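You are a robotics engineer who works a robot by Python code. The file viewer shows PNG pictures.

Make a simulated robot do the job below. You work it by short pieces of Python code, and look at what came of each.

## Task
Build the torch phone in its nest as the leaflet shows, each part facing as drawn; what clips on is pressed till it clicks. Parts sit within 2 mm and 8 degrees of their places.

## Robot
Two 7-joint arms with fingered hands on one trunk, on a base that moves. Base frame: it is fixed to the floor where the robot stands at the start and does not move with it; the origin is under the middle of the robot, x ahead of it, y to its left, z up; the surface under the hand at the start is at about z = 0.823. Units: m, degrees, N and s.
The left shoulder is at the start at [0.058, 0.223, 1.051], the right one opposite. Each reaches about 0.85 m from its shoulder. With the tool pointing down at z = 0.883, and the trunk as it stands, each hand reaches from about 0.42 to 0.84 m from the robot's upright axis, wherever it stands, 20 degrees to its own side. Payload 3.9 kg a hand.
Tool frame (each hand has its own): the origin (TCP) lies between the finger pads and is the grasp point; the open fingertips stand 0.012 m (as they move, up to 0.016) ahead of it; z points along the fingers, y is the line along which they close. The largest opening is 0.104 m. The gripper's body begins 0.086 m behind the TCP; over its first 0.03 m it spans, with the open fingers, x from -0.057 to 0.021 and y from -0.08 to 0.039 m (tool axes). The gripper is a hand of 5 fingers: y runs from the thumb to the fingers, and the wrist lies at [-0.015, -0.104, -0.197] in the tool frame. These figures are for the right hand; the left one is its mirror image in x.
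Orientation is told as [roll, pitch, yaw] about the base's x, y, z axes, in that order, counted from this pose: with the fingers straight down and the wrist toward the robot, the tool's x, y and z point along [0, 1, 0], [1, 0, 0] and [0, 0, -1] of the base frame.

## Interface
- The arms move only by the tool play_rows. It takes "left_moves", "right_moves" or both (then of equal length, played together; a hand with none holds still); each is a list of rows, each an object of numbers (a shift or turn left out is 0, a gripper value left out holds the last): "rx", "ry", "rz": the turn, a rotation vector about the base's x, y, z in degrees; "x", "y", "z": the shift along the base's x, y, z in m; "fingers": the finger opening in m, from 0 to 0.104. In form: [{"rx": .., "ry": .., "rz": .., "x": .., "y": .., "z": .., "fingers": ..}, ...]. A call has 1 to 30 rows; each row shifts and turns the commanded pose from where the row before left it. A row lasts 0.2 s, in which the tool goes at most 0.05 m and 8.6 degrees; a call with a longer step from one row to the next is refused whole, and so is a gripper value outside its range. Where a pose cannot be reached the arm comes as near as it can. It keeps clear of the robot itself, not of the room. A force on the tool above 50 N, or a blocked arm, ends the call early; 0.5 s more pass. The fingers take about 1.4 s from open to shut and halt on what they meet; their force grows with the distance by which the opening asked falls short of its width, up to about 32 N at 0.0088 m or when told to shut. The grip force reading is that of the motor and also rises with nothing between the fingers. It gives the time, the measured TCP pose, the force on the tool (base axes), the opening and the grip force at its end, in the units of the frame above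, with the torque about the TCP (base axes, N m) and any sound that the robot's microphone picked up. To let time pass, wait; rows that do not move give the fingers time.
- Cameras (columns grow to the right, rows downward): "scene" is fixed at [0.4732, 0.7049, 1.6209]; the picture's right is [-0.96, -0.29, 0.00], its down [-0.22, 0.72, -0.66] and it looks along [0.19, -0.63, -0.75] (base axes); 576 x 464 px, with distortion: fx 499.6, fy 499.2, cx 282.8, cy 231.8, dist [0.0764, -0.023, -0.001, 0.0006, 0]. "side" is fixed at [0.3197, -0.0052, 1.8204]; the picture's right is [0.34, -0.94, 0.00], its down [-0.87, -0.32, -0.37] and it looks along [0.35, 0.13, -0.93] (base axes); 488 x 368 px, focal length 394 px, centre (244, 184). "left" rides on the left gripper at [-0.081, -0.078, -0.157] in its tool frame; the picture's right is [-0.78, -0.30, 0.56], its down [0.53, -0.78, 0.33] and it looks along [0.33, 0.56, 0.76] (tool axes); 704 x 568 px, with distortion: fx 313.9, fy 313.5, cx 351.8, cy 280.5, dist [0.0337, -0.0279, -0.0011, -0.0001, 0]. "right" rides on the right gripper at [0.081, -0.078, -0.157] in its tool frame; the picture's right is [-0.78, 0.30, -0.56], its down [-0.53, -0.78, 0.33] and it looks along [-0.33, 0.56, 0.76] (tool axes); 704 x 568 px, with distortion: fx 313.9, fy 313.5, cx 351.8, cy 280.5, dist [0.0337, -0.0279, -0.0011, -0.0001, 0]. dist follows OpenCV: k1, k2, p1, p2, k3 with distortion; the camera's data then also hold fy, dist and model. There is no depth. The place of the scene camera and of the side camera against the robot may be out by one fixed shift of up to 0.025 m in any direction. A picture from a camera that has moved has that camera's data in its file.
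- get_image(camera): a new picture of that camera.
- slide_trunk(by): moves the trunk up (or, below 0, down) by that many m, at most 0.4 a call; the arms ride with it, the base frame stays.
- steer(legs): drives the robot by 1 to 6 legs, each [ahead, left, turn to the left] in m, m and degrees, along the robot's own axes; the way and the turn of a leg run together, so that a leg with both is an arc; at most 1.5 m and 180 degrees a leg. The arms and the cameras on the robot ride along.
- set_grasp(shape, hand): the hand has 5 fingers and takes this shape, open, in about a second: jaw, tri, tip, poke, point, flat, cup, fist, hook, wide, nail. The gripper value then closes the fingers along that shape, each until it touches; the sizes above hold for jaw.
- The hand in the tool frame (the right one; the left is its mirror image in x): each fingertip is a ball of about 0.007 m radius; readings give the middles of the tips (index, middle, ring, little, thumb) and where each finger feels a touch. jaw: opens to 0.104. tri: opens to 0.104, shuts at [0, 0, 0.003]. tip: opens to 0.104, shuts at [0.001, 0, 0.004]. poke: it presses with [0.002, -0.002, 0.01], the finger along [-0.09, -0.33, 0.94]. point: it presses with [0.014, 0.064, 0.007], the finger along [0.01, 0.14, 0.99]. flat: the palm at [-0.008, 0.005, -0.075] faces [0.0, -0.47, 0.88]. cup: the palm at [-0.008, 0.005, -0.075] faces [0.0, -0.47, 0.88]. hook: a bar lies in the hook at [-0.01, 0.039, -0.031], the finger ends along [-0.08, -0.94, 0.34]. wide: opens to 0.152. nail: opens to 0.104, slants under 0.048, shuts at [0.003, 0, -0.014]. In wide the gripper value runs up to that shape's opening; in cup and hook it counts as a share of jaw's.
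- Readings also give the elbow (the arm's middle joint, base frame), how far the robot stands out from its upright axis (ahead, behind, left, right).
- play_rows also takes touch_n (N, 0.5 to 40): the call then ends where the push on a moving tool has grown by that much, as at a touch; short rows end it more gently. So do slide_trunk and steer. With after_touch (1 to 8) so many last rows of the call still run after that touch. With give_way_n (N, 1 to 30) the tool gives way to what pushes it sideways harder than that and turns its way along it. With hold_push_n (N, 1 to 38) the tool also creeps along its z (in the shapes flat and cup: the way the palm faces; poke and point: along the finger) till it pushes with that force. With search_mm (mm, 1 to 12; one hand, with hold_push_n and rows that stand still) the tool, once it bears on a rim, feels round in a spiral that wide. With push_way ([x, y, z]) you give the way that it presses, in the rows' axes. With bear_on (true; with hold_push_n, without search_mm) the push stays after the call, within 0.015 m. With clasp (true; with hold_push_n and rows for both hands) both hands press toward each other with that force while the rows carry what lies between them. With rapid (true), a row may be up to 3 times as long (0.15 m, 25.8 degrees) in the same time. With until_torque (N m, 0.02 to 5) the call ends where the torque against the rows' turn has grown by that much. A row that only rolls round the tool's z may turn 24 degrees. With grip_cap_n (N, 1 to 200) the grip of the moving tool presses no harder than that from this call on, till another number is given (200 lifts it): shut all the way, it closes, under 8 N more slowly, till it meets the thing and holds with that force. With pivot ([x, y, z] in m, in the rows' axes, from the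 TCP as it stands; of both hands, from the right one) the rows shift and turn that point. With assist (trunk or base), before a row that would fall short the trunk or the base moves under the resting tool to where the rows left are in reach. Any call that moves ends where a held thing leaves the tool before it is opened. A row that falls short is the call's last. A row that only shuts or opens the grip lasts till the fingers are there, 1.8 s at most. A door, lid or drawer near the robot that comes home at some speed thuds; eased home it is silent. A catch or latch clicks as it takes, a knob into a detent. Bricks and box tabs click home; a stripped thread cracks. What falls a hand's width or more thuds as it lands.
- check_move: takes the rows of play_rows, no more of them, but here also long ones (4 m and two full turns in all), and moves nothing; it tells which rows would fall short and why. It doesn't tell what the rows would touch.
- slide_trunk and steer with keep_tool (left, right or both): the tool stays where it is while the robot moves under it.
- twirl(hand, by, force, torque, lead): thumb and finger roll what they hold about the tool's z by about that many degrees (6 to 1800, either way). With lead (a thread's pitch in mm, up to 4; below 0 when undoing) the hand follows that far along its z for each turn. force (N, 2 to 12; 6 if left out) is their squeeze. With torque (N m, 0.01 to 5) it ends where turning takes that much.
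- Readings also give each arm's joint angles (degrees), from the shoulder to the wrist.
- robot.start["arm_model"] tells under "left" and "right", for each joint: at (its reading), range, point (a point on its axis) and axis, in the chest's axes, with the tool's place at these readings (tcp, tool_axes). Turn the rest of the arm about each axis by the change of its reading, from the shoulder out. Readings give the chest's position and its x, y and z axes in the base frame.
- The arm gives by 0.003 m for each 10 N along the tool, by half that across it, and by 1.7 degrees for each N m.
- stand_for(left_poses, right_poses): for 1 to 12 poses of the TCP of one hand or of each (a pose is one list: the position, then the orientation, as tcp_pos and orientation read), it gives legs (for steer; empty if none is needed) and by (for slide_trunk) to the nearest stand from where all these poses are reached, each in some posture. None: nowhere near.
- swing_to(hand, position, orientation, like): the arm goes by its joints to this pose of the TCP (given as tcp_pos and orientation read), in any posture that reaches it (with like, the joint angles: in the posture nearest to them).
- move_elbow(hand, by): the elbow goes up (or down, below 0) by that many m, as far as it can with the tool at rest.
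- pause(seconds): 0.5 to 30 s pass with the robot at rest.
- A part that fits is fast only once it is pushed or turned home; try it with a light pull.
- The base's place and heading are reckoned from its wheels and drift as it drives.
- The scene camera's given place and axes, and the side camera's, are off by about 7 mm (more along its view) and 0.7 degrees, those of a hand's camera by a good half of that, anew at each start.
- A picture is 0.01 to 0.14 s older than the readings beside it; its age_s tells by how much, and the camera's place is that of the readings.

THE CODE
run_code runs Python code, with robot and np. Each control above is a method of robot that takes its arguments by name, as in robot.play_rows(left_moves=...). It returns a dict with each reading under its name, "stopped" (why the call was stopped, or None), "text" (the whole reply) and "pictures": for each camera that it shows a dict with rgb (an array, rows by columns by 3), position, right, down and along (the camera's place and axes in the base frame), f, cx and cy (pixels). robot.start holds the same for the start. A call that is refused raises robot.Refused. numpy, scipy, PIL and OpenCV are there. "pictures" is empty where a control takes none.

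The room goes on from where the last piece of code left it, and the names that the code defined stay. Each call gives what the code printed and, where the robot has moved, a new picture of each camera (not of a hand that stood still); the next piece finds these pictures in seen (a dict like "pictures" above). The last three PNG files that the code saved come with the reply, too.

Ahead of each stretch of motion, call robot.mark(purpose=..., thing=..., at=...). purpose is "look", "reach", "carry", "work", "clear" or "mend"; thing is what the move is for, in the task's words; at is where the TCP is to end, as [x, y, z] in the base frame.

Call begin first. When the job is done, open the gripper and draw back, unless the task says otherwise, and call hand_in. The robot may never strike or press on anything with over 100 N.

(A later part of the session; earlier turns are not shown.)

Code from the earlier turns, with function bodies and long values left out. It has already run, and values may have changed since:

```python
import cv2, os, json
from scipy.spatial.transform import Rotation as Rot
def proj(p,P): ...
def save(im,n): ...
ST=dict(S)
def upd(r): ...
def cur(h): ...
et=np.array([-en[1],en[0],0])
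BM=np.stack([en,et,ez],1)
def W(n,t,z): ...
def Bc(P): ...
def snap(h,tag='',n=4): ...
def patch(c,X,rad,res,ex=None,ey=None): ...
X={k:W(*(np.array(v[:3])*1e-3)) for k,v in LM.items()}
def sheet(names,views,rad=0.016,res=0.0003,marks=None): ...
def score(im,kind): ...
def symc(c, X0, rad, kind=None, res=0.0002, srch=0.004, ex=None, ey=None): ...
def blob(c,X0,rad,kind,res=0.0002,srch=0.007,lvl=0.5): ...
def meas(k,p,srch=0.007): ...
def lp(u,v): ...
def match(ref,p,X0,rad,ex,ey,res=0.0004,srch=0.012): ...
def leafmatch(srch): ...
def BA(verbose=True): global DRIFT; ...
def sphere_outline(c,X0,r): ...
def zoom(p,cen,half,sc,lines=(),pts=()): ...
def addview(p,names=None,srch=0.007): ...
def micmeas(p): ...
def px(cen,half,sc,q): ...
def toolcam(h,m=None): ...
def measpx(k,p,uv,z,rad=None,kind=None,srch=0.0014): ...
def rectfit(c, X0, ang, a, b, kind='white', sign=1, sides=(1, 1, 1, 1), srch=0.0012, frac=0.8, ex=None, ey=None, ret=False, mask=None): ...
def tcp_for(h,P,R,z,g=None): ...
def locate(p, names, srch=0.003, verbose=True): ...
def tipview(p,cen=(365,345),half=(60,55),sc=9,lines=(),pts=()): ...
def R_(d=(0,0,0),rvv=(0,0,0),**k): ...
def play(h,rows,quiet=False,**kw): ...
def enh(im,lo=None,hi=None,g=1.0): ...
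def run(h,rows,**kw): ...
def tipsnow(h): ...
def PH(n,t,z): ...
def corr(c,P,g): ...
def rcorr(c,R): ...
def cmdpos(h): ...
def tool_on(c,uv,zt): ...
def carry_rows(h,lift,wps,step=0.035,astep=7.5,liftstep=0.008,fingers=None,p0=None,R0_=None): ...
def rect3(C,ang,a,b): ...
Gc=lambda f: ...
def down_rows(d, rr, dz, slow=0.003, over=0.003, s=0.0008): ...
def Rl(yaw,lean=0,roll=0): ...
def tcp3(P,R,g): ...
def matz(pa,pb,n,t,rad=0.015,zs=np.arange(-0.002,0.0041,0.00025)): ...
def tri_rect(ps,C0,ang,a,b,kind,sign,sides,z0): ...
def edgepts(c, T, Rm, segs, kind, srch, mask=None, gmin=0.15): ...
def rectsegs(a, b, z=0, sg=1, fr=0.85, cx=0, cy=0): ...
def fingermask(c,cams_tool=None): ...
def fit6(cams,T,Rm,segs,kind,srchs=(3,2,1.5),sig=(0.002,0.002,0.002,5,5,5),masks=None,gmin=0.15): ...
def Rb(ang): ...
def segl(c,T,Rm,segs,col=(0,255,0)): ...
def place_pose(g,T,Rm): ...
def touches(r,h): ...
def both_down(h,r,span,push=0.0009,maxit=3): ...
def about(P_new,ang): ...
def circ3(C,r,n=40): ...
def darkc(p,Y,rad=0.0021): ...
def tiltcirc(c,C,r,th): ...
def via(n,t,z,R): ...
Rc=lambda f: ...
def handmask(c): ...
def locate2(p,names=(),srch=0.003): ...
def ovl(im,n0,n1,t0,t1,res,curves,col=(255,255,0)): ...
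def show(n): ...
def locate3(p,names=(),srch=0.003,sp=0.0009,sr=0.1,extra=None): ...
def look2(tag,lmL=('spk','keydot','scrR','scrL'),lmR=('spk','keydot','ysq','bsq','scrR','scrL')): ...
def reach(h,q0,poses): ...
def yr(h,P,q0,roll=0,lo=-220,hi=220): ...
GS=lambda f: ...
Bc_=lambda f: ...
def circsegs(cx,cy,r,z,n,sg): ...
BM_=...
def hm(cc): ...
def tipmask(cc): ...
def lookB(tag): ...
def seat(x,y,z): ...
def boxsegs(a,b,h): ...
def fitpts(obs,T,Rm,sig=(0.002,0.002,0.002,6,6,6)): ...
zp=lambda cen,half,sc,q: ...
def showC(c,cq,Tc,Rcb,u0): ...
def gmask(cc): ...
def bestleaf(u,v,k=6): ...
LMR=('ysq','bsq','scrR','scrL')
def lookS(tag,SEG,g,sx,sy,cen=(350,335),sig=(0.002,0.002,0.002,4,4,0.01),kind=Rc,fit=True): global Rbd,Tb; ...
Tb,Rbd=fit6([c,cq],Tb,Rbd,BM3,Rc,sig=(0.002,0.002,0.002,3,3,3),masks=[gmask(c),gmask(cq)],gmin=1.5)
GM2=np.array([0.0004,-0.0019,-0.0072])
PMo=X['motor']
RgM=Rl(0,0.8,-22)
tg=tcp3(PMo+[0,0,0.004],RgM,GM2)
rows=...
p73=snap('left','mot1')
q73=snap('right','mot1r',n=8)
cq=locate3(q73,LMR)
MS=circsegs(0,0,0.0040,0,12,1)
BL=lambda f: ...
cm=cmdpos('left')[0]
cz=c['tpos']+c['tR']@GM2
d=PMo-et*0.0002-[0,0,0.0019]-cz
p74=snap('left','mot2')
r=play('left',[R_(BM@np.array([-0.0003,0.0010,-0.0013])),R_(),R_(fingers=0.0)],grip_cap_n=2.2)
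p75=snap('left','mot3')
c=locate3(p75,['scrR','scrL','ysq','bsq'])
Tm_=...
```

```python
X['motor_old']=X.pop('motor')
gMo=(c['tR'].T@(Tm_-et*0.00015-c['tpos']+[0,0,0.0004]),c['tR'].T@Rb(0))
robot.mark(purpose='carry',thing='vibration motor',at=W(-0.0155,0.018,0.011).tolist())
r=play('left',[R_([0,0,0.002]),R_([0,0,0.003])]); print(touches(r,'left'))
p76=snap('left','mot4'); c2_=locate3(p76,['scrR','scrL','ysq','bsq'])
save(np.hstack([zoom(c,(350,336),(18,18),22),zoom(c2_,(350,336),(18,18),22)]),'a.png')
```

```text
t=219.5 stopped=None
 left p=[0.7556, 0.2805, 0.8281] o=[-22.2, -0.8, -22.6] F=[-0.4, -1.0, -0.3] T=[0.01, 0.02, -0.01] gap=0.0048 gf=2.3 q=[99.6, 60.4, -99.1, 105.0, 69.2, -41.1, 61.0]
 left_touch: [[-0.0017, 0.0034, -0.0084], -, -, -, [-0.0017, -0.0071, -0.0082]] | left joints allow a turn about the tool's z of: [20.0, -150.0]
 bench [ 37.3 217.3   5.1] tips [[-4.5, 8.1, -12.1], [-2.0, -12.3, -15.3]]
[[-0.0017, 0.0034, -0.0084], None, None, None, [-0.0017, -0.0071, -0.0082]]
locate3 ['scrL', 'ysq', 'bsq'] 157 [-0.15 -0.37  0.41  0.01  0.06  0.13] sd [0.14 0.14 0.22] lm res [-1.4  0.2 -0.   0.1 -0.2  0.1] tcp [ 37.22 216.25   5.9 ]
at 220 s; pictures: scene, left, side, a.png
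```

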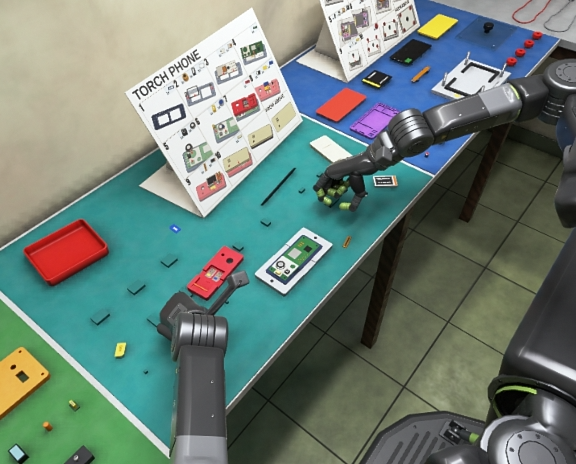

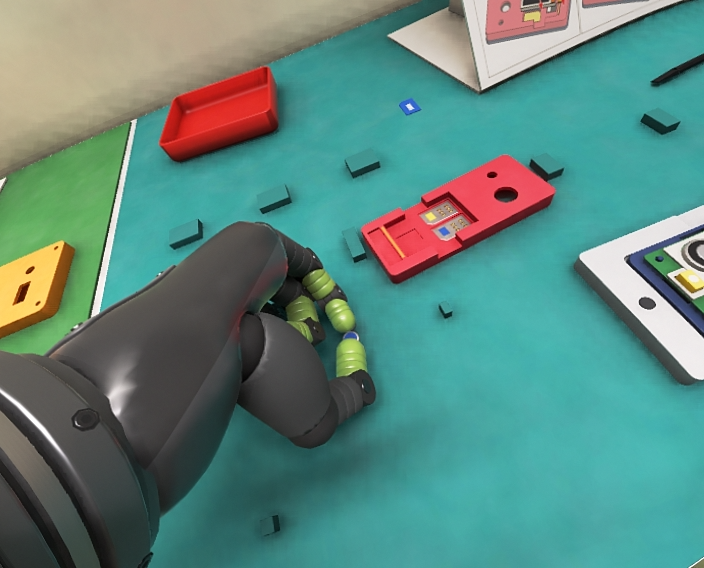

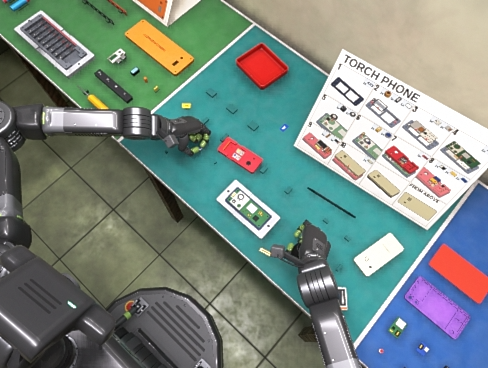

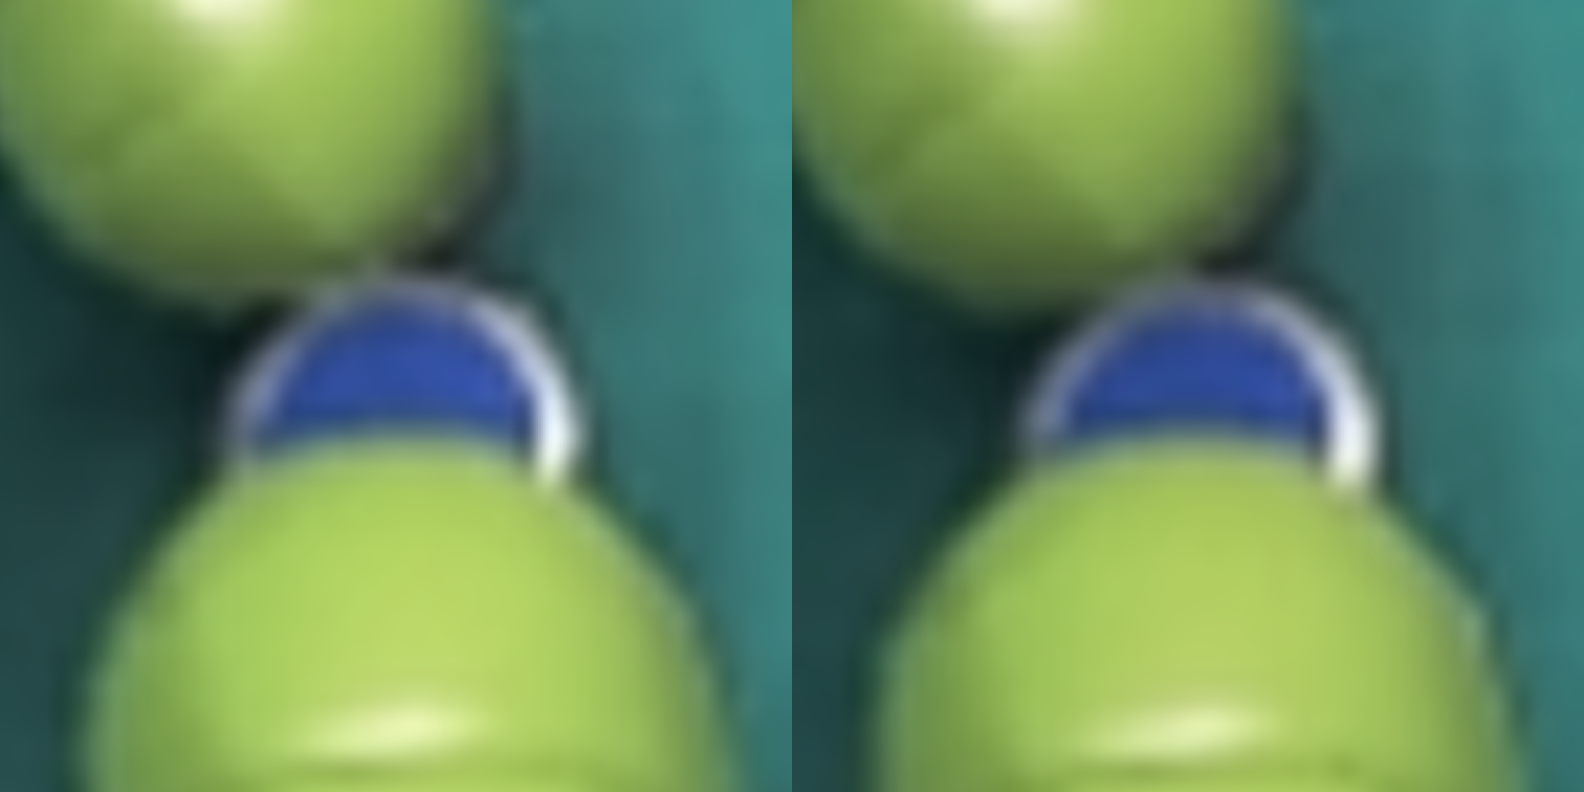

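```python
r=upd(robot.pause(seconds=0.7)); print(touches(r,'left'))
p77=snap('left','mot5',n=6)
def bluec(p):
    im=zoom(p,(350,336),(18,18),10).astype(float); w=np.clip((im[...,2]-im[...,1])/(im[...,2]+10)-0.15,0,0.2); yy,xx=np.mgrid[:w.shape[0],:w.shape[1]]
    return np.array([(w*xx).sum(),(w*yy).sum()])/w.sum()/10,w.sum()/20
for p in (p75,p76,p77): print(bluec(p))
```

```text
[[-0.0014, 0.0027, -0.008], None, None, None, [-0.0016, -0.0072, -0.0079]]
(array([18.1103, 16.989 ]), np.float64(52.823704619131874))
(array([18.3381, 17.0839]), np.float64(50.28647332016523))
(array([18.3711, 17.0918]), np.float64(50.30141782924753))
at 220 s; pictures: scene, side
```

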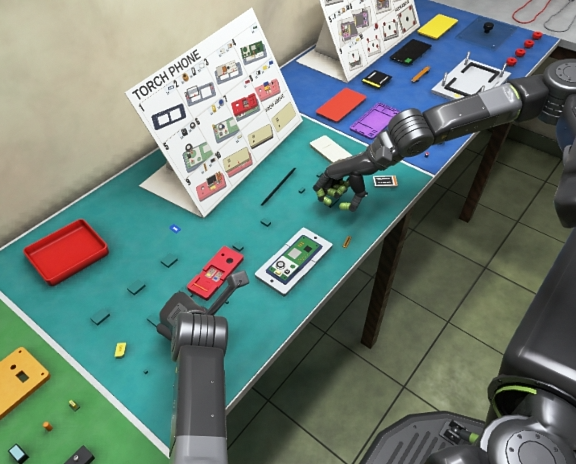

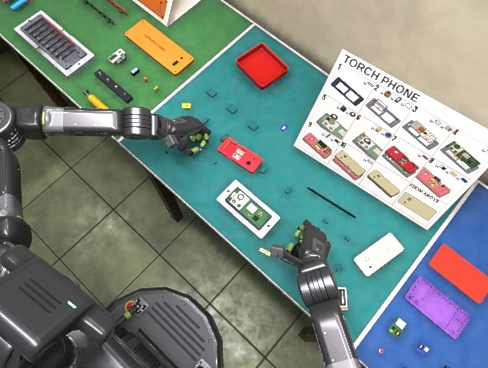

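```python
import inspect
p,R=cur('left'); print(Bc(p)*1000, ST['left_orientation'], ST['left_joint angles'], ST['left_fingertips'], ST['left_finger_gap'])
S_=Tb+Rbd@np.array([22,12.5,1.6])*1e-3; print('seat',Bc(S_)*1000)
print('motor top',Bc(p+R@gMo[0])*1000, Rot.from_matrix(BM.T@R@gMo[1]).as_euler('xyz',degrees=True))
tips=np.array(ST['left_fingertips']); print([(Bc(p+R@t)*1000).round(1) for t in tips])
pic=snap('left','m0',n=3); q=snap('right','m0r',n=3)
sc=robot.get_image(camera='side')['pictures']['side']
save(np.hstack([pic['rgb'],q['rgb']]),'a.png')
print(BM_ if len(str(BM_))<3000 else len(BM_))
```

```text
[ 37.2395 217.3995   5.3   ] [-22.2, -0.9, -22.6] [99.6, 60.4, -99.1, 105.0, 69.2, -41.1, 61.0] [[-0.0045, 0.0081, -0.0121], [0.0083, -0.0037, -0.0514], [0.0254, -0.0072, -0.0588], [0.035, -0.0074, -0.0647], [-0.002, -0.0123, -0.0153]] 0.0048
seat [-17.2304  20.4758  17.1681]
motor top [ 35.2264 219.1538  14.1548] [ 0.0095 -0.0543 -0.2467]
[array([ 45.1, 217.8,  18.3]), array([ 32.9, 244.5,  49.7]), array([ 29.4, 263.1,  50. ]), array([ 29.2, 274.3,  51.9]), array([ 24.7, 221.4,  20. ])]
[(array([ 0.048 , -0.0179,  0.0016]), array([0.048 , 0.0179, 0.0016]), -1), (array([0.0454, 0.021 , 0.0016]), array([0.0156, 0.021 , 0.0016]), -1), (array([0.013 , 0.0179, 0.0016]), array([ 0.013 , -0.0179,  0.0016]), -1), (array([ 0.0156, -0.021 ,  0.0016]), array([ 0.0454, -0.021 ,  0.0016]), -1), (array([ 0.0453, -0.0077,  0.0016]), array([ 0.0443, -0.004 ,  0.0016]), 1), (array([ 0.0435, -0.0027,  0.0016]), array([0.0408, 0.    , 0.0016]), 1), (array([0.0395, 0.0008, 0.0016]), array([0.0358, 0.0018, 0.0016]), 1), (array([0.0342, 0.0018, 0.0016]), array([0.0305, 0.0008, 0.0016]), 1), (array([0.0292, 0.    , 0.0016]), array([ 0.0265, -0.0027,  0.0016]), 1), (array([ 0.0257, -0.004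 ,  0.0016]), array([ 0.0247, -0.0077,  0.0016]), 1), (array([ 0.0247, -0.0093,  0.0016]), array([ 0.0257, -0.013 ,  0.0016]), 1), (array([ 0.0265, -0.0143,  0.0016]), array([ 0.0292, -0.017 ,  0.0016]), 1), (array([ 0.0305, -0.0178,  0.0016]), array([ 0.0342, -0.0188,  0.0016]), 1), (array([ 0.0358, -0.0188,  0.0016]), array([ 0.0395, -0.0178,  0.0016]), 1), (array([ 0.0408, -0.017 ,  0.0016]), array([ 0.0435, -0.0143,  0.0016]), 1), (array([ 0.0443, -0.013 ,  0.0016]), array([ 0.0453, -0.0093,  0.0016]), 1), (array([0.0273, 0.0131, 0.0016]), array([0.0261, 0.0158, 0.0016]), 1), (array([0.0253, 0.0166, 0.0016]), array([0.0226, 0.0178, 0.0016]), 1), (array([0.0214, 0.0178, 0.0016]), array([0.0187, 0.0166, 0.0016]), 1), (array([0.0179, 0.0158, 0.0016]), array([0.0167, 0.0131, 0.0016]), 1), (array([0.0167, 0.0119, 0.0016]), array([0.0179, 0.0092, 0.0016]), 1), (array([0.0187, 0.0084, 0.0016]), array([0.0214, 0.0072, 0.0016]), 1), (array([0.0226, 0.0072, 0.0016]), array([0.0253, 0.0084, 0.0016]), 1), (array([0.0261, 0.0092, 0.0016]), array([0.0273, 0.0119, 0.0016]), 1), (array([0.0446, 0.0093, 0.0016]), array([0.0446, 0.0157, 0.0016]), 1), (array([0.0432, 0.0171, 0.0016]), array([0.0368, 0.0171, 0.0016]), 1), (array([0.0354, 0.0157, 0.0016]), array([0.0354, 0.0093, 0.0016]), 1), (array([0.0368, 0.0079, 0.0016]), array([0.0432, 0.0079, 0.0016]), 1), (array([ 0.0564, -0.0038,  0.0016]), array([0.0564, 0.0038, 0.0016]), 1), (array([0.0554, 0.0054, 0.0016]), array([0.0506, 0.0054, 0.0016]), 1), (array([0.0496, 0.0038, 0.0016]), array([ 0.0496, -0.0038,  0.0016]), 1), (array([ 0.0506, -0.0054,  0.0016]), array([ 0.0554, -0.0054,  0.0016]), 1)]
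at 220 s; pictures: a.png
```

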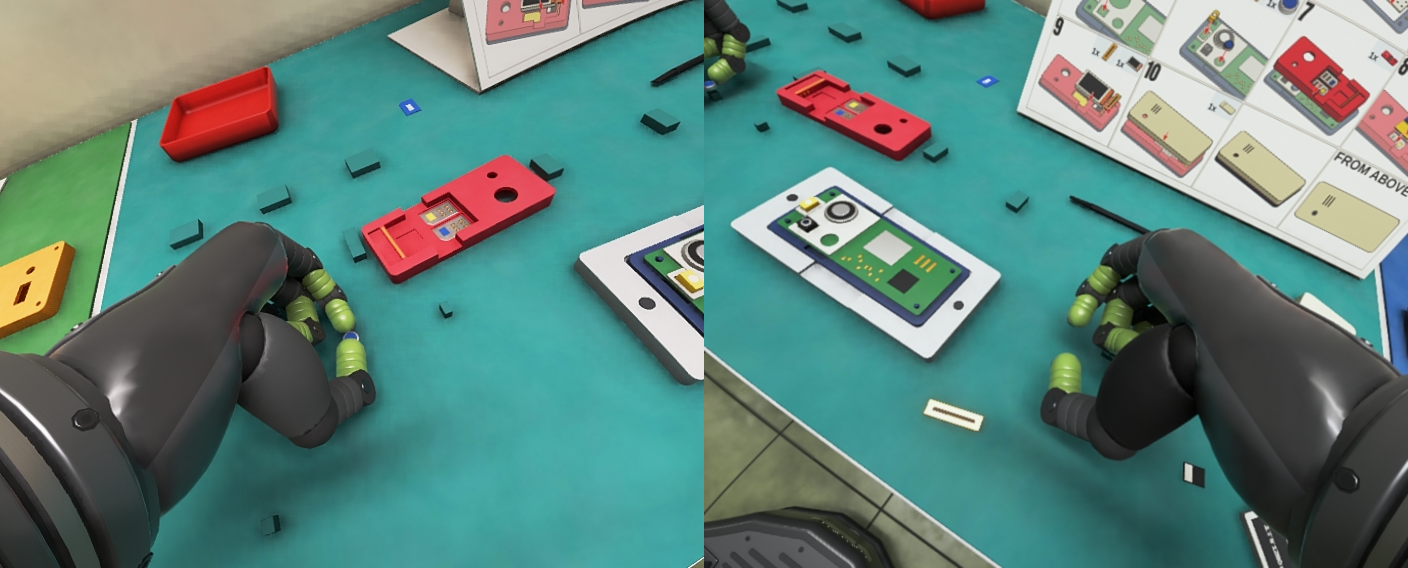

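```python
p,R=cur('left')
Tg=S_.copy(); Tg[2]=0.823+0.0250   # motor top when hovering
pH=Tg-RgM@gMo[0]
pA=pH+BM@np.array([0.001,0.008,0.008])
print(Bc(pH)*1000,Bc(pA)*1000)
robot.mark(purpose='carry',thing='vibration motor',at=[float(v) for v in pH-[0,0,0.0055]])
rows=carry_rows('left',0.018,[(pA,RgM),(pH,RgM)],step=0.028,liftstep=0.006)
print(len(rows))
r=run('left',rows)
c,cq,T,Rm,S_=lookS('m1',MS,gMo,22,12.5,kind=BL)
```

```text
[-15.2296  18.756   16.1357] [-14.2296  26.756   24.1357]
12
t=223.8 stopped=None
 left p=[0.6316, 0.1147, 0.8383] o=[-22.2, -0.9, -22.6] F=[-0.1, 0.2, -0.7] T=[0.01, -0.04, 0.0] gap=0.0048 gf=2.4 q=[99.9, 35.4, -96.6, 115.3, 48.5, -61.1, 99.0]
 left_touch: [[-0.001, 0.0024, -0.0076], -, -, -, [-0.0012, -0.0071, -0.0075]] | left joints allow a turn about the tool's z of: [40.0, -110.0]
 bench [-13.8  16.7  15.3] tips [[-4.5, 8.1, -12.1], [-2.0, -12.3, -15.3]]
locate3 ['scrR'] 176 [ 0.62  0.   -0.33 -0.01  0.01  0.06] sd [0.1  0.14 0.26] lm res [-0.   0.2] tcp [-13.15  16.75  16.06]
locate3 ['ysq', 'bsq', 'scrR'] 198 [1.45 0.68 0.61 0.13 0.28 0.04] sd [0.11 0.07 0.27] lm res [ 0.5 -0.1 -1.4  0.6  0.2  0.4] tcp [  -0.19 -146.64   35.95]
 fit [-4.77 -1.51 15.28] rot(n,t,z) [ 0.4  0.5 89.9] pts [[0, 5, 13, 0, 0, 0, 3, 4, 1, 0, 0, 0, 0, 0, 0, 0, 0, 0, 0, 0, 0, 0, 0, 0, 15, 22, 15, 20], [2, 5, 36, 7, 0, 0, 0, 0, 0, 0, 0, 0, 0, 0, 0, 0, 0, 0, 2, 3, 2, 1, 1, 0, 16, 19, 16, 18]] med 0.17 sd [0.11 0.1  0.2  0.62 0.4  0.32]
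rigid [-15.17  18.51  24.91]
 fit [-15.7   18.42  25.89] rot(n,t,z) [-5.7  4.6 -0.4] pts [[0, 1, 0, 0, 0, 0, 0, 0, 0, 2, 1, 0], [0, 0, 1, 0, 0, 0, 0, 2, 2, 2, 1, 0]] med 0.03 sd [0.37 0.24 0.5  4.99 6.62 0.02]
seat [-17.23  20.52  16.79]
at 224 s; pictures: scene, left, side, a.png
```

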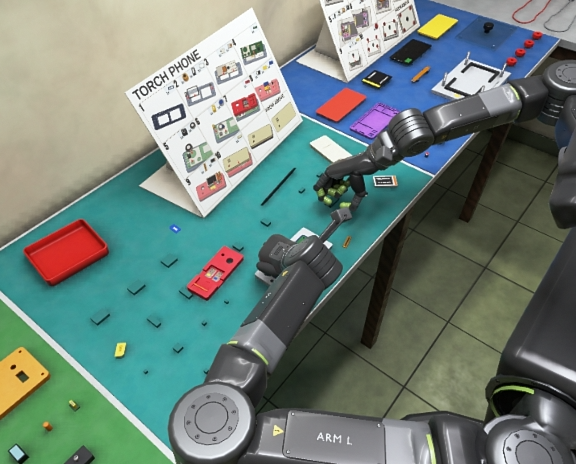

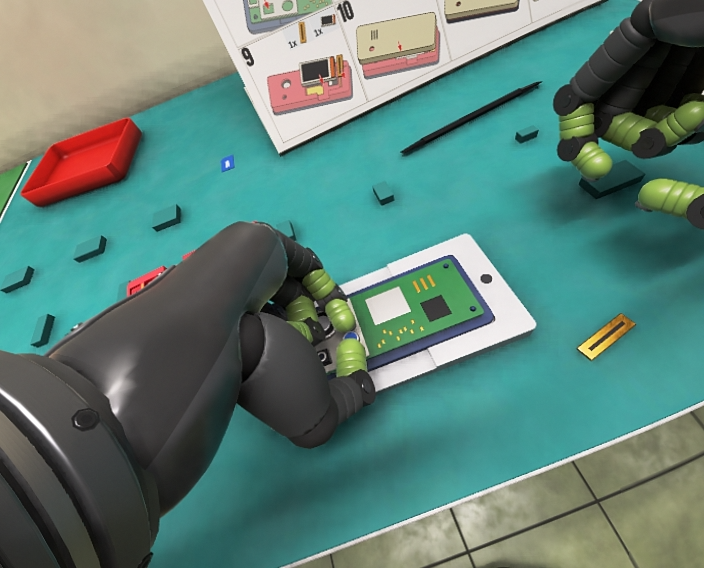

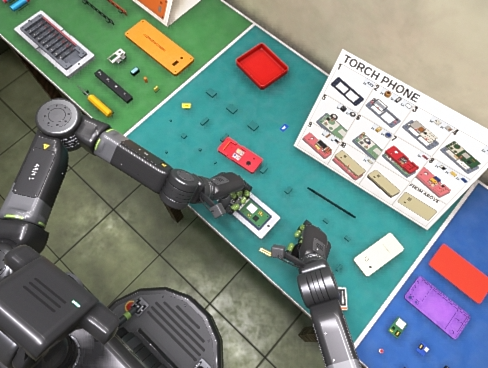

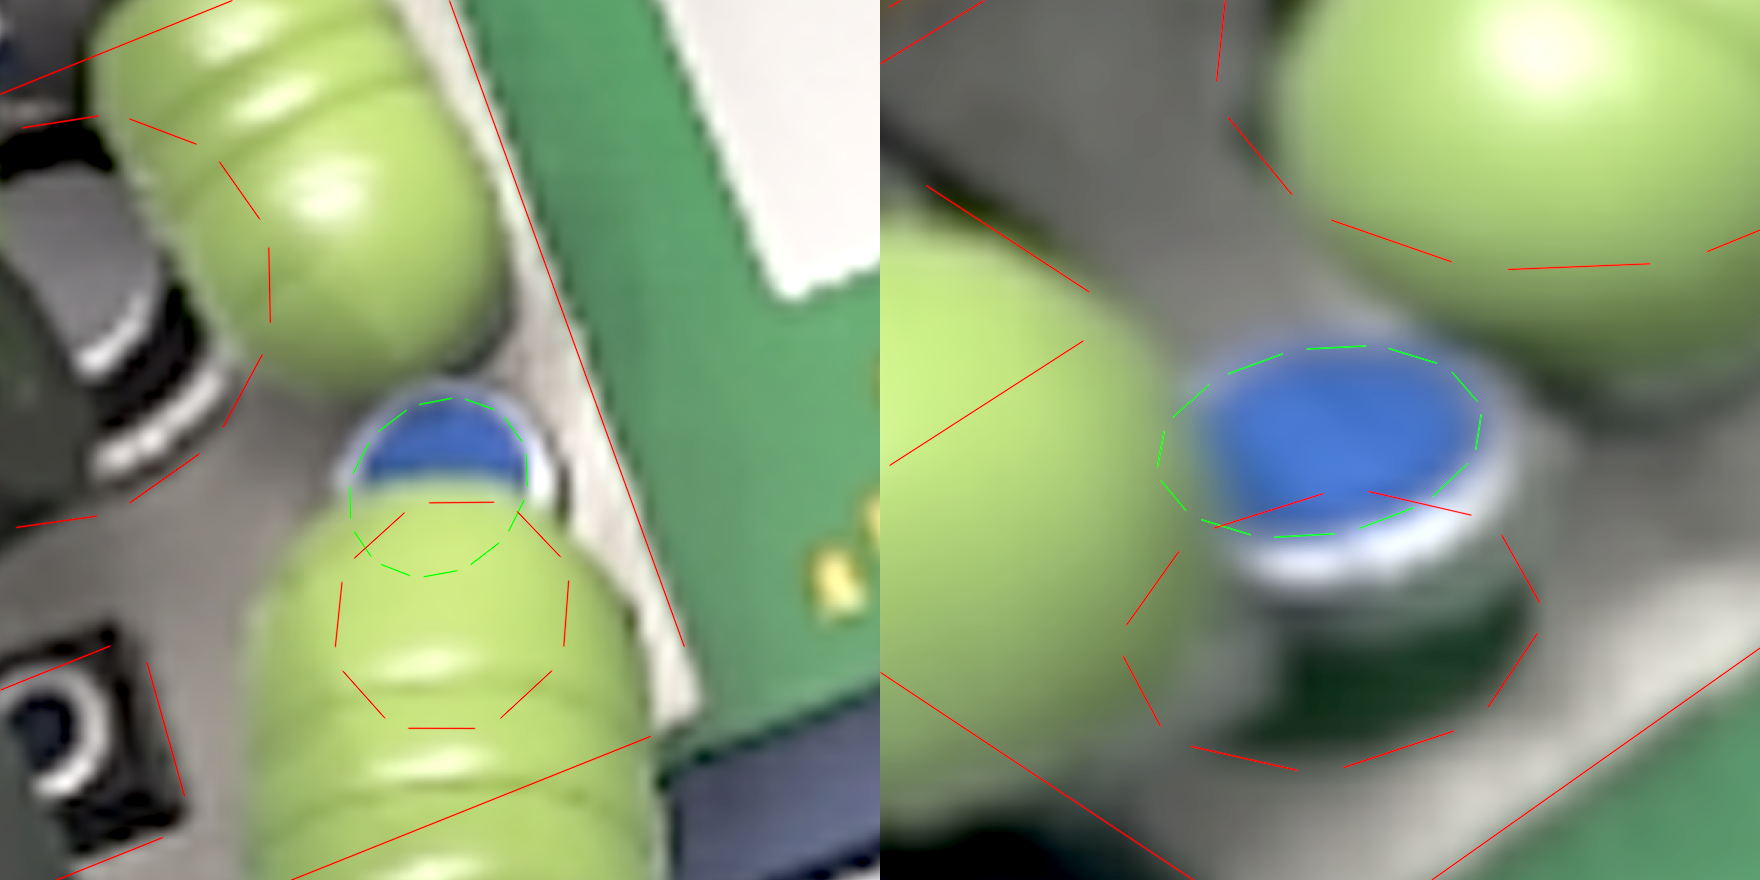

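```python
d=BM@np.array([-0.0018,0.0020,-0.0027])
r=play('left',[R_(d*0.6),R_(d*0.4)])
c,cq,T,Rm,S_=lookS('m2',MS,gMo,22,12.5,kind=BL)
```

```text
t=224.5 stopped=None
 left p=[0.6304, 0.1187, 0.8358] o=[-22.2, -0.9, -22.6] F=[-0.4, -0.4, 0.5] T=[0.01, -0.02, 0.01] gap=0.0048 gf=2.2 q=[99.5, 36.0, -96.8, 116.0, 47.9, -61.0, 99.2]
 left_touch: [[-0.0018, 0.0035, -0.0081], -, -, -, [-0.001, -0.0066, -0.0075]] | left joints allow a turn about the tool's z of: [40.0, -110.0]
 bench [-16.5  19.9  12.8] tips [[-4.5, 8.1, -12.1], [-2.0, -12.3, -15.3]]
locate3 ['scrR'] 179 [ 0.14 -0.33 -0.09  0.    0.    0.04] sd [0.1  0.14 0.27] lm res [0.  0.3] tcp [-15.9   19.82  12.93]
locate3 ['ysq', 'bsq', 'scrR'] 202 [ 1.2   0.76  0.45  0.14  0.19 -0.1 ] sd [0.09 0.06 0.26] lm res [0.  0.1 0.1 0.  0.3 0.3] tcp [  -0.46 -146.6    35.79]
 fit [-4.83 -1.59 15.43] rot(n,t,z) [ 0.4  0.6 89.8] pts [[0, 7, 34, 4, 0, 0, 1, 2, 0, 0, 0, 0, 0, 0, 0, 0, 0, 0, 0, 1, 3, 2, 0, 0, 15, 22, 15, 21], [2, 6, 36, 8, 0, 0, 0, 0, 0, 0, 0, 0, 0, 0, 0, 0, 0, 0, 3, 3, 2, 2, 0, 0, 16, 19, 16, 18]] med 0.16 sd [0.09 0.07 0.15 0.41 0.37 0.24]
rigid [-17.92  21.58  21.78]
 fit [-18.45  21.52  22.86] rot(n,t,z) [-5.4  5.4 -0.3] pts [[0, 1, 0, 0, 0, 0, 0, 0, 0, 2, 1, 0], [0, 1, 1, 0, 0, 0, 0, 1, 2, 2, 1, 0]] med 0.04 sd [0.36 0.24 0.49 4.71 8.23 0.02]
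seat [-17.25  20.46  16.88]
at 225 s; pictures: scene, left, side, a.png
```

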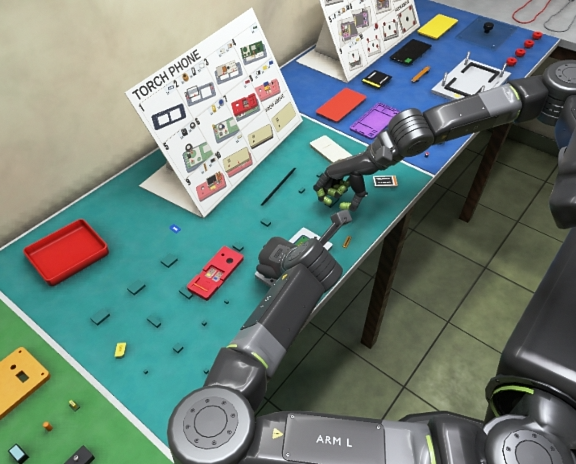

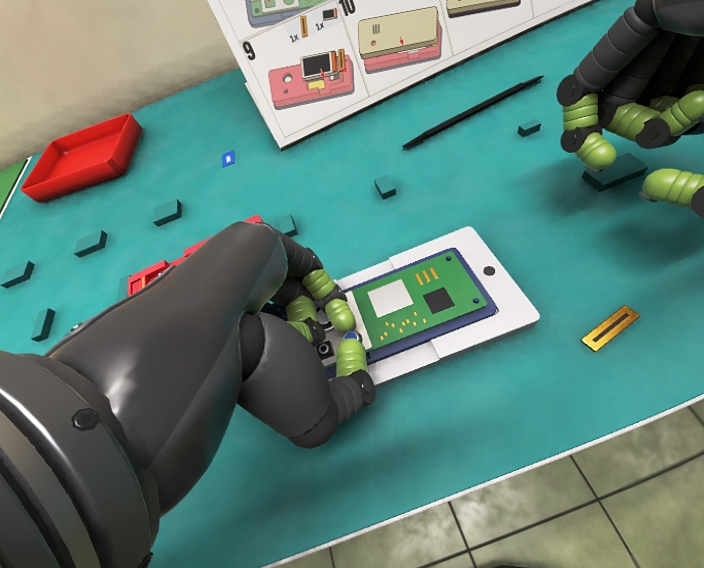

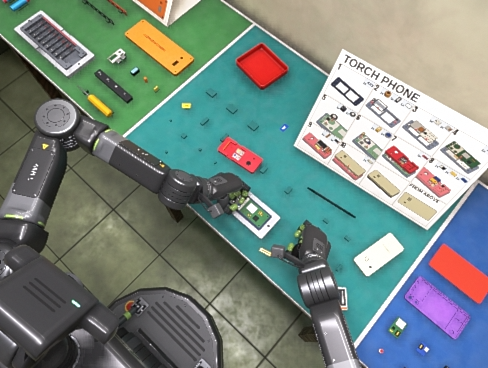

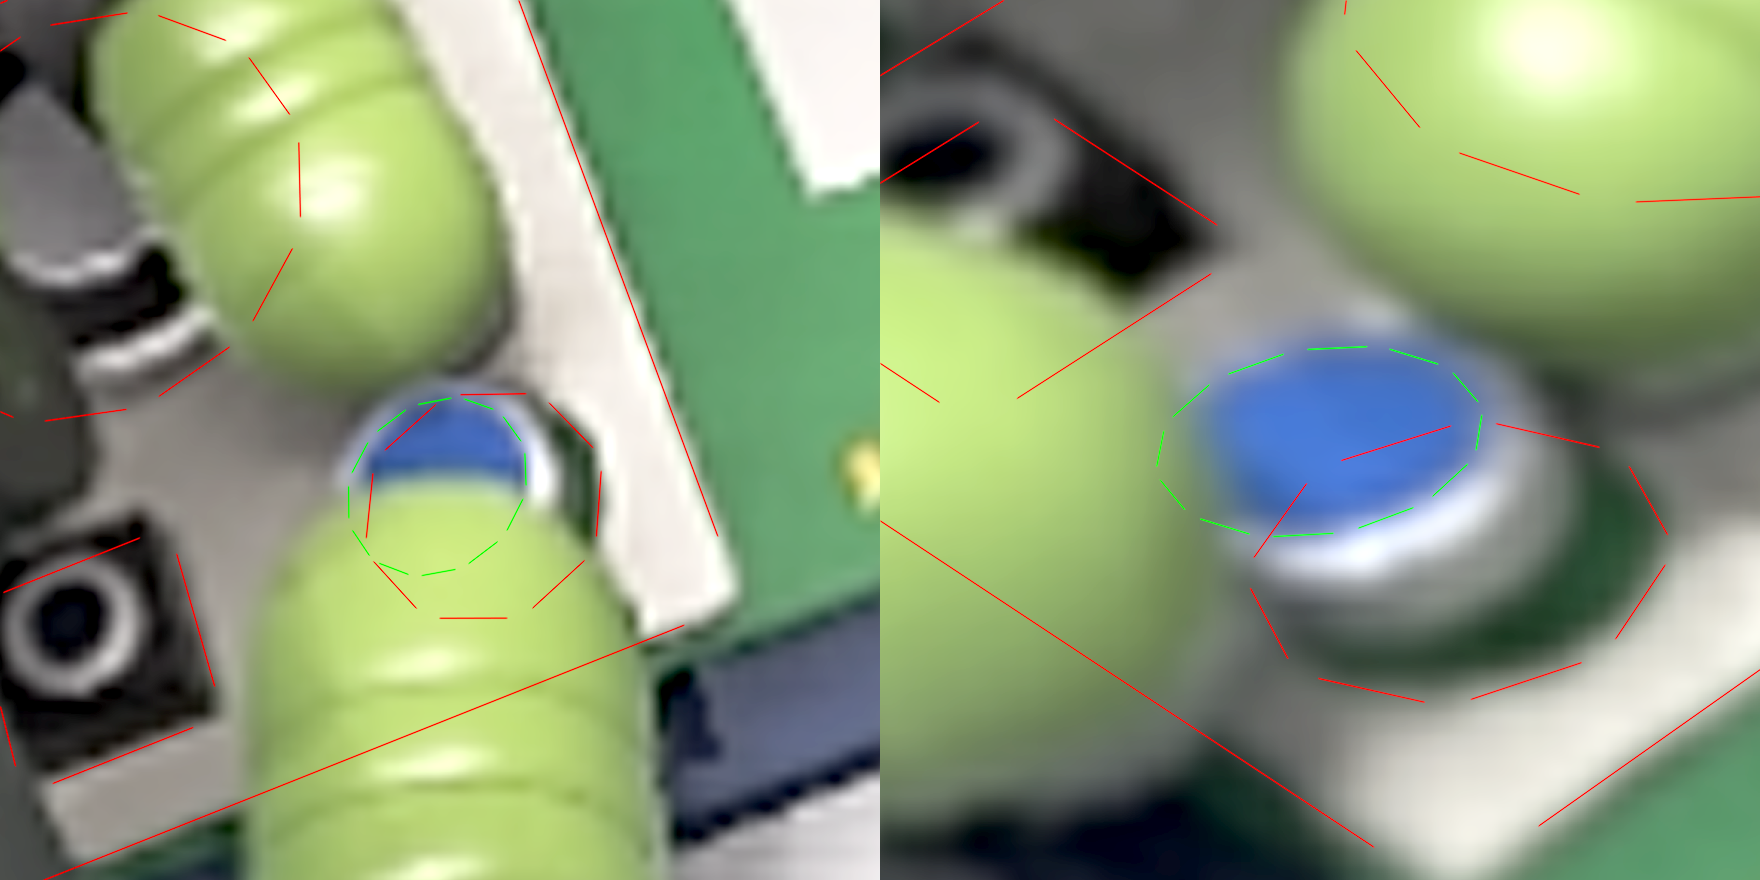

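```python
print(cmdpos('left'), Bc(cmdpos('left')[0])*1000)
def cyl(cam,T,Rm,r,h,col=(0,255,0)):
    out=[]
    for z in (0,-h):
        a=np.linspace(0,2*np.pi,41); P=T+np.stack([r*np.cos(a),r*np.sin(a),np.full_like(a,z)],1)@Rm.T
        out.append((proj(cam,P),col))
    return out
print(MS[:2])
```

```text
(array([0.6293, 0.119 , 0.8361]), array([0.0003, 0.0005, 0.0004])) [-17.6027  19.7699  13.1393]
[(array([0.004 , 0.0003, 0.    ]), array([0.0036, 0.0017, 0.    ]), -1), (array([0.0033, 0.0023, 0.    ]), array([0.0023, 0.0033, 0.    ]), -1)]
at 225 s; pictures: scene, side
```

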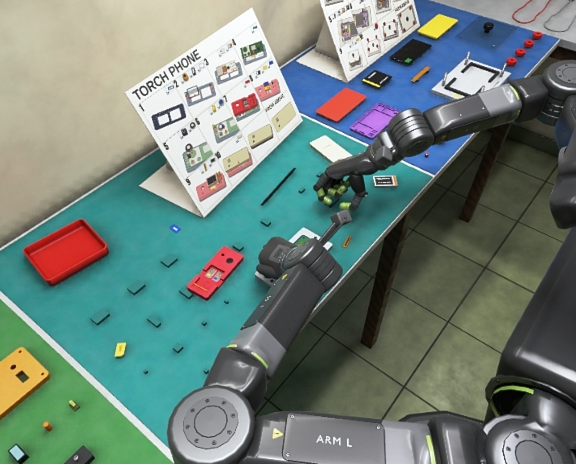

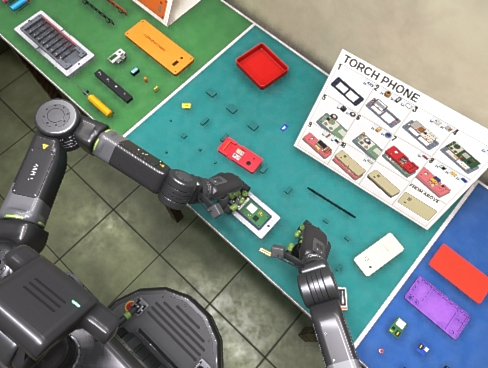

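```python
Tn=c['tpos']+c['tR']@gMo[0]
def two(T,Rm=BM):
    L=cyl(c,T,Rm,0.005,0.004)+cyl(c,T,Rm,0.004,0,(255,255,0))+cyl(c,S_,BM,0.0053,0,(255,0,0))
    Q=cyl(cq,T,Rm,0.005,0.004)+cyl(cq,T,Rm,0.004,0,(255,255,0))+cyl(cq,S_,BM,0.0053,0,(255,0,0))
    return np.hstack([enh(zoom(c,(352,338),(16,16),22,L),g=0.7),enh(zoom(cq,proj(cq,S_)+[-2,-3],(13,13),704/26,Q),g=0.7)[:704]])
save(np.vstack([two(Tn),two(W(-0.0182,0.0215,0.0225))]),'a.png')
```

```text
at 225 s; pictures: a.png
```

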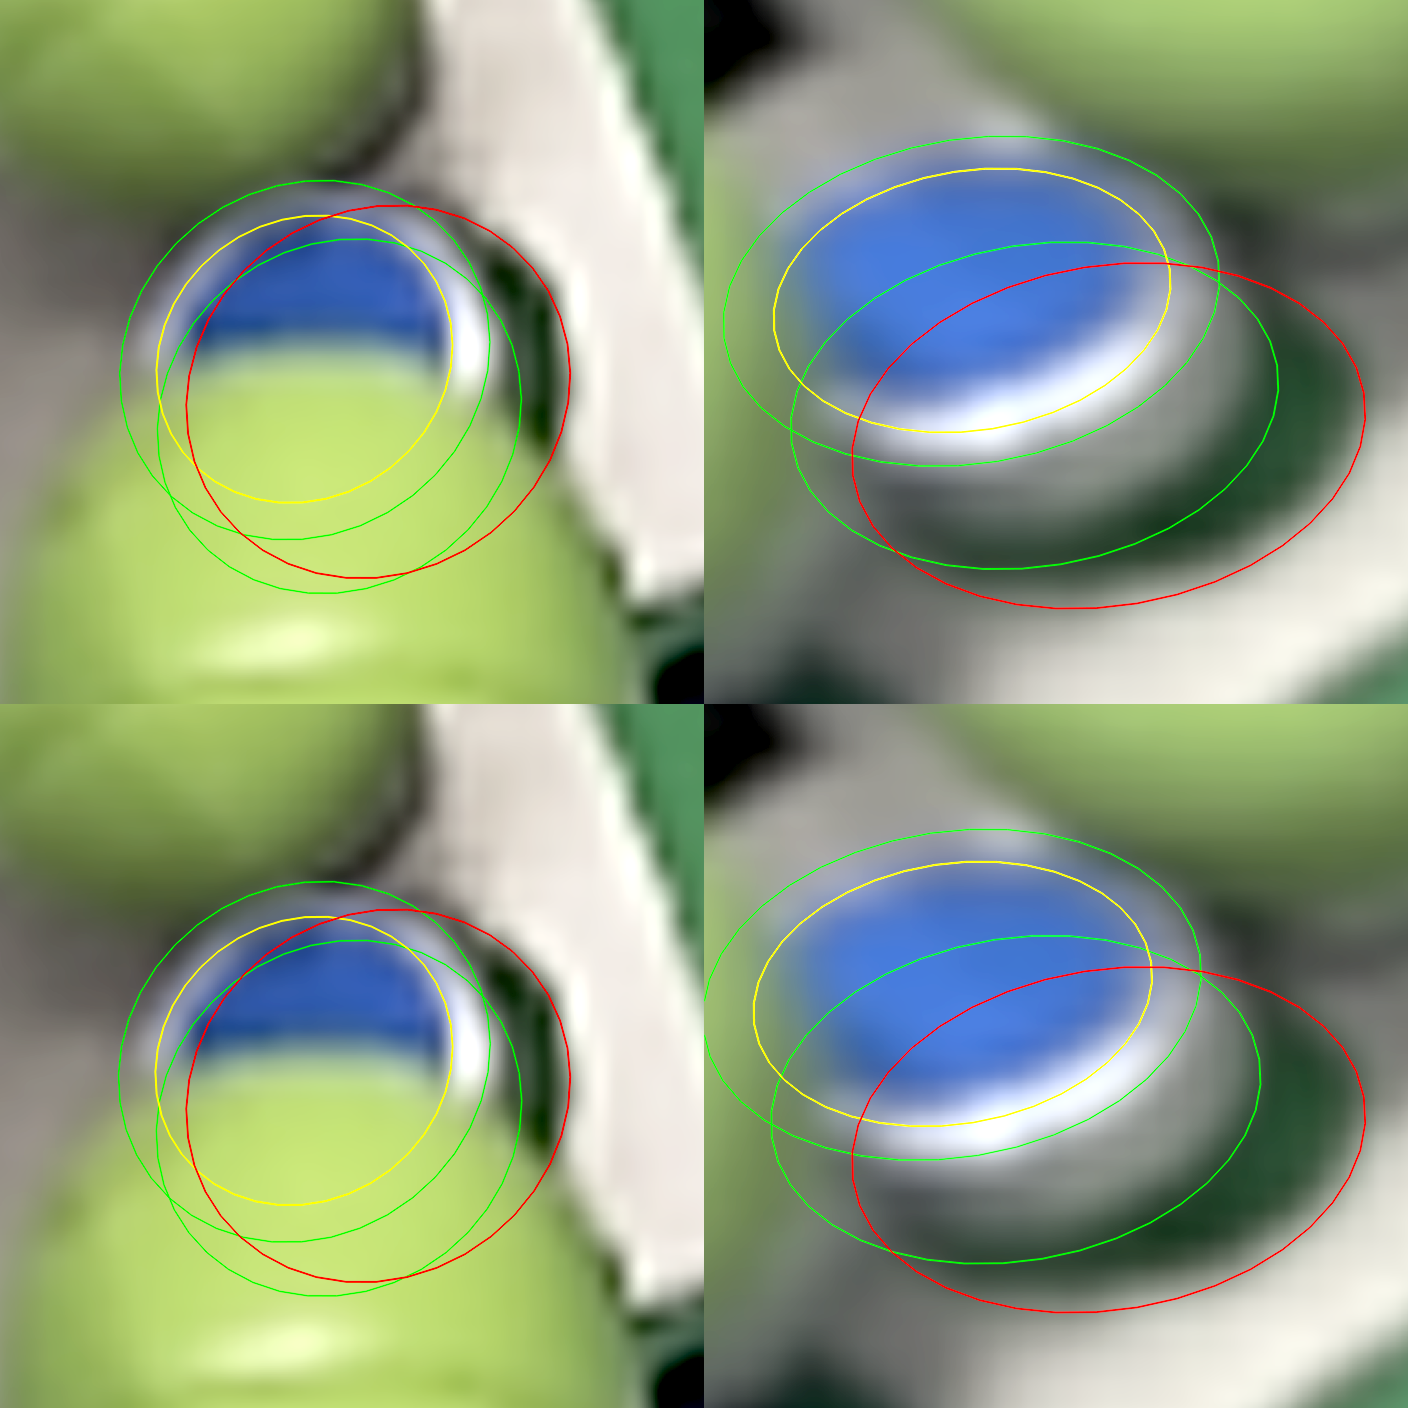

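```python
d=BM@np.array([0.00065,-0.00085,-0.0004])
r=play('left',[R_(d)])
c,cq,T,Rm,S_=lookS('m3',MS,gMo,22,12.5,kind=BL)
Tn=c['tpos']+c['tR']@gMo[0]
save(two(Tn),'a.png')
```

```text
t=225.1 stopped=None
 left p=[0.6317, 0.1169, 0.8353] o=[-22.2, -0.9, -22.6] F=[0.9, -0.4, 0.3] T=[-0.01, -0.01, 0.01] gap=0.0048 gf=2.5 q=[99.4, 35.8, -96.7, 115.8, 47.9, -61.0, 99.2]
 left_touch: [[-0.0004, 0.003, -0.0077], -, -, -, [-0.0012, -0.007, -0.0073]] | left joints allow a turn about the tool's z of: [40.0, -110.0]
 bench [-14.6  18.7  12.3] tips [[-4.5, 8.1, -12.1], [-2.0, -12.3, -15.3]]
locate3 ['scrR'] 179 [-0.51 -0.02 -0.28 -0.01 -0.01  0.06] sd [0.1  0.14 0.26] lm res [0.1 0.3] tcp [-15.26  18.83  12.57]
locate3 ['ysq', 'bsq', 'scrR'] 201 [ 1.19  0.8   0.45  0.13  0.18 -0.09] sd [0.09 0.06 0.26] lm res [0.  0.1 0.1 0.  0.3 0.3] tcp [  -0.38 -146.59   35.74]
 fit [-4.81 -1.59 15.39] rot(n,t,z) [ 0.3  0.7 89.8] pts [[0, 6, 34, 3, 0, 0, 1, 3, 0, 0, 0, 0, 0, 0, 0, 0, 0, 0, 0, 0, 3, 2, 1, 0, 15, 22, 15, 21], [3, 4, 36, 8, 0, 0, 0, 0, 0, 0, 0, 0, 0, 0, 0, 0, 0, 0, 2, 3, 2, 1, 0, 0, 16, 19, 16, 18]] med 0.16 sd [0.09 0.07 0.15 0.38 0.41 0.23]
rigid [-17.28  20.58  21.42]
 fit [-17.86  20.46  22.48] rot(n,t,z) [-5.7  3.8 -0.3] pts [[0, 1, 0, 0, 0, 0, 0, 0, 0, 2, 1, 0], [0, 1, 1, 0, 0, 0, 0, 1, 2, 2, 1, 0]] med 0.01 sd [0.37 0.24 0.49 4.72 8.49 0.02]
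seat [-17.21  20.48  16.77]
at 225 s; pictures: scene, side, a.png
```

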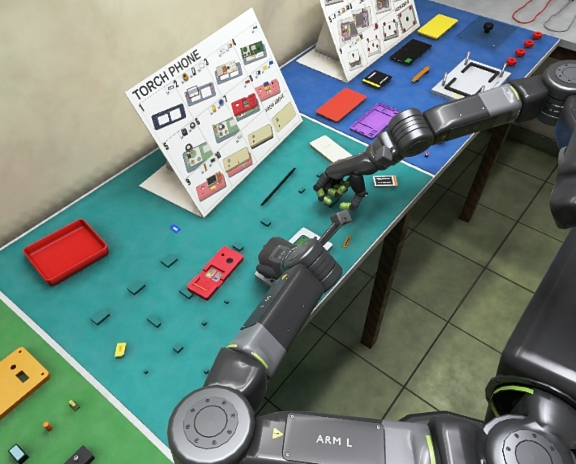

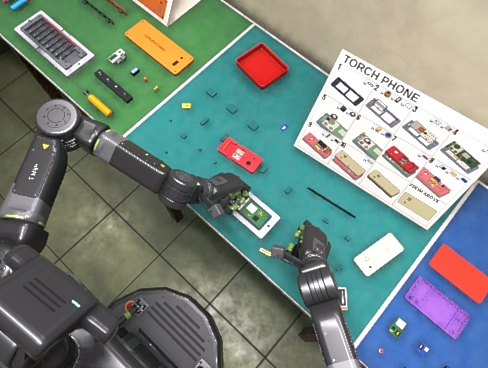

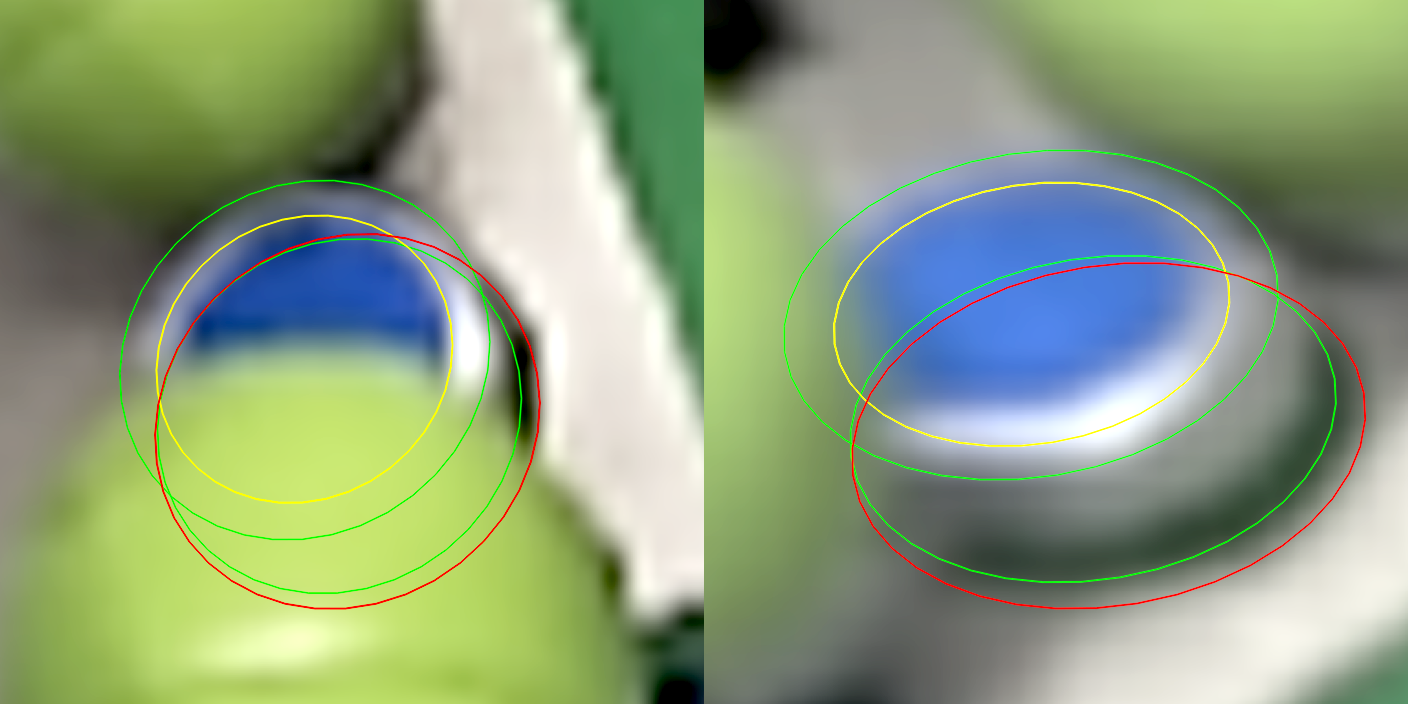

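```python
r=play('left',[R_([0,0,-0.0006])]*8,touch_n=2.0)
print(ST.get('heard'))
c,cq,T,Rm,S_=lookS('m4',MS,gMo,22,12.5,kind=BL)
Tn=c['tpos']+c['tR']@gMo[0]
save(two(Tn),'a.png')
```

```text
t=227.0 stopped=stopped in row 7 (left hand): the force on the tool changed by as much as was asked; the commanded pose now lies on the row's line, as far along as the tool got
 left p=[0.6302, 0.1169, 0.8334] o=[-22.2, -0.9, -22.6] F=[0.5, -0.2, 1.2] T=[0.03, 0.0, -0.03] gap=0.0048 gf=2.5 q=[99.1, 35.8, -96.7, 115.7, 47.6, -61.0, 99.2]
 left_touch: [[-0.0013, 0.0041, -0.0078], -, -, -, [-0.0007, -0.0074, -0.0082]] | left joints allow a turn about the tool's z of: [40.0, -110.0] | stopped in row 7 (left hand): the force on the tool changed by as much as was asked; the commanded pose now lies on the row's line, as far along as the tool got
 bench [-16.   18.2  10.4] tips [[-4.5, 8.1, -12.1], [-2.0, -12.1, -16.7]]
snap
locate3 ['scrR'] 179 [-0.11 -0.03 -0.43  0.01  0.01  0.01] sd [0.1  0.14 0.26] lm res [-0.   0.2] tcp [-15.64  18.88  10.58]
locate3 ['ysq', 'bsq', 'scrR'] 196 [ 1.2   0.83  0.53  0.14  0.15 -0.09] sd [0.09 0.07 0.26] lm res [-0.   0.1  0.1 -0.   0.3  0.3] tcp [  -0.44 -146.52   35.77]
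 fit [-4.85 -1.73 15.37] rot(n,t,z) [ 0.2  0.7 89.8] pts [[0, 6, 34, 3, 0, 0, 1, 2, 0, 0, 0, 0, 0, 0, 0, 0, 0, 0, 0, 0, 3, 0, 0, 0, 15, 22, 15, 21], [4, 3, 36, 7, 1, 0, 0, 0, 0, 0, 0, 0, 0, 0, 0, 0, 0, 0, 1, 3, 2, 1, 0, 0, 16, 19, 16, 18]] med 0.14 sd [0.09 0.07 0.15 0.38 0.38 0.23]
rigid [-17.65  20.62  19.44]
 fit [-17.94  18.73  20.74] rot(n,t,z) [-0.4  1.3 -0.1] pts [[0, 0, 0, 0, 0, 0, 0, 0, 1, 2, 1, 0], [0, 0, 0, 0, 0, 0, 1, 2, 2, 2, 1, 0]] med 0.04 sd [0.36 0.23 0.61 7.67 6.68 0.02]
seat [-17.27  20.33  16.77]
at 228 s; pictures: scene, side, a.png
```

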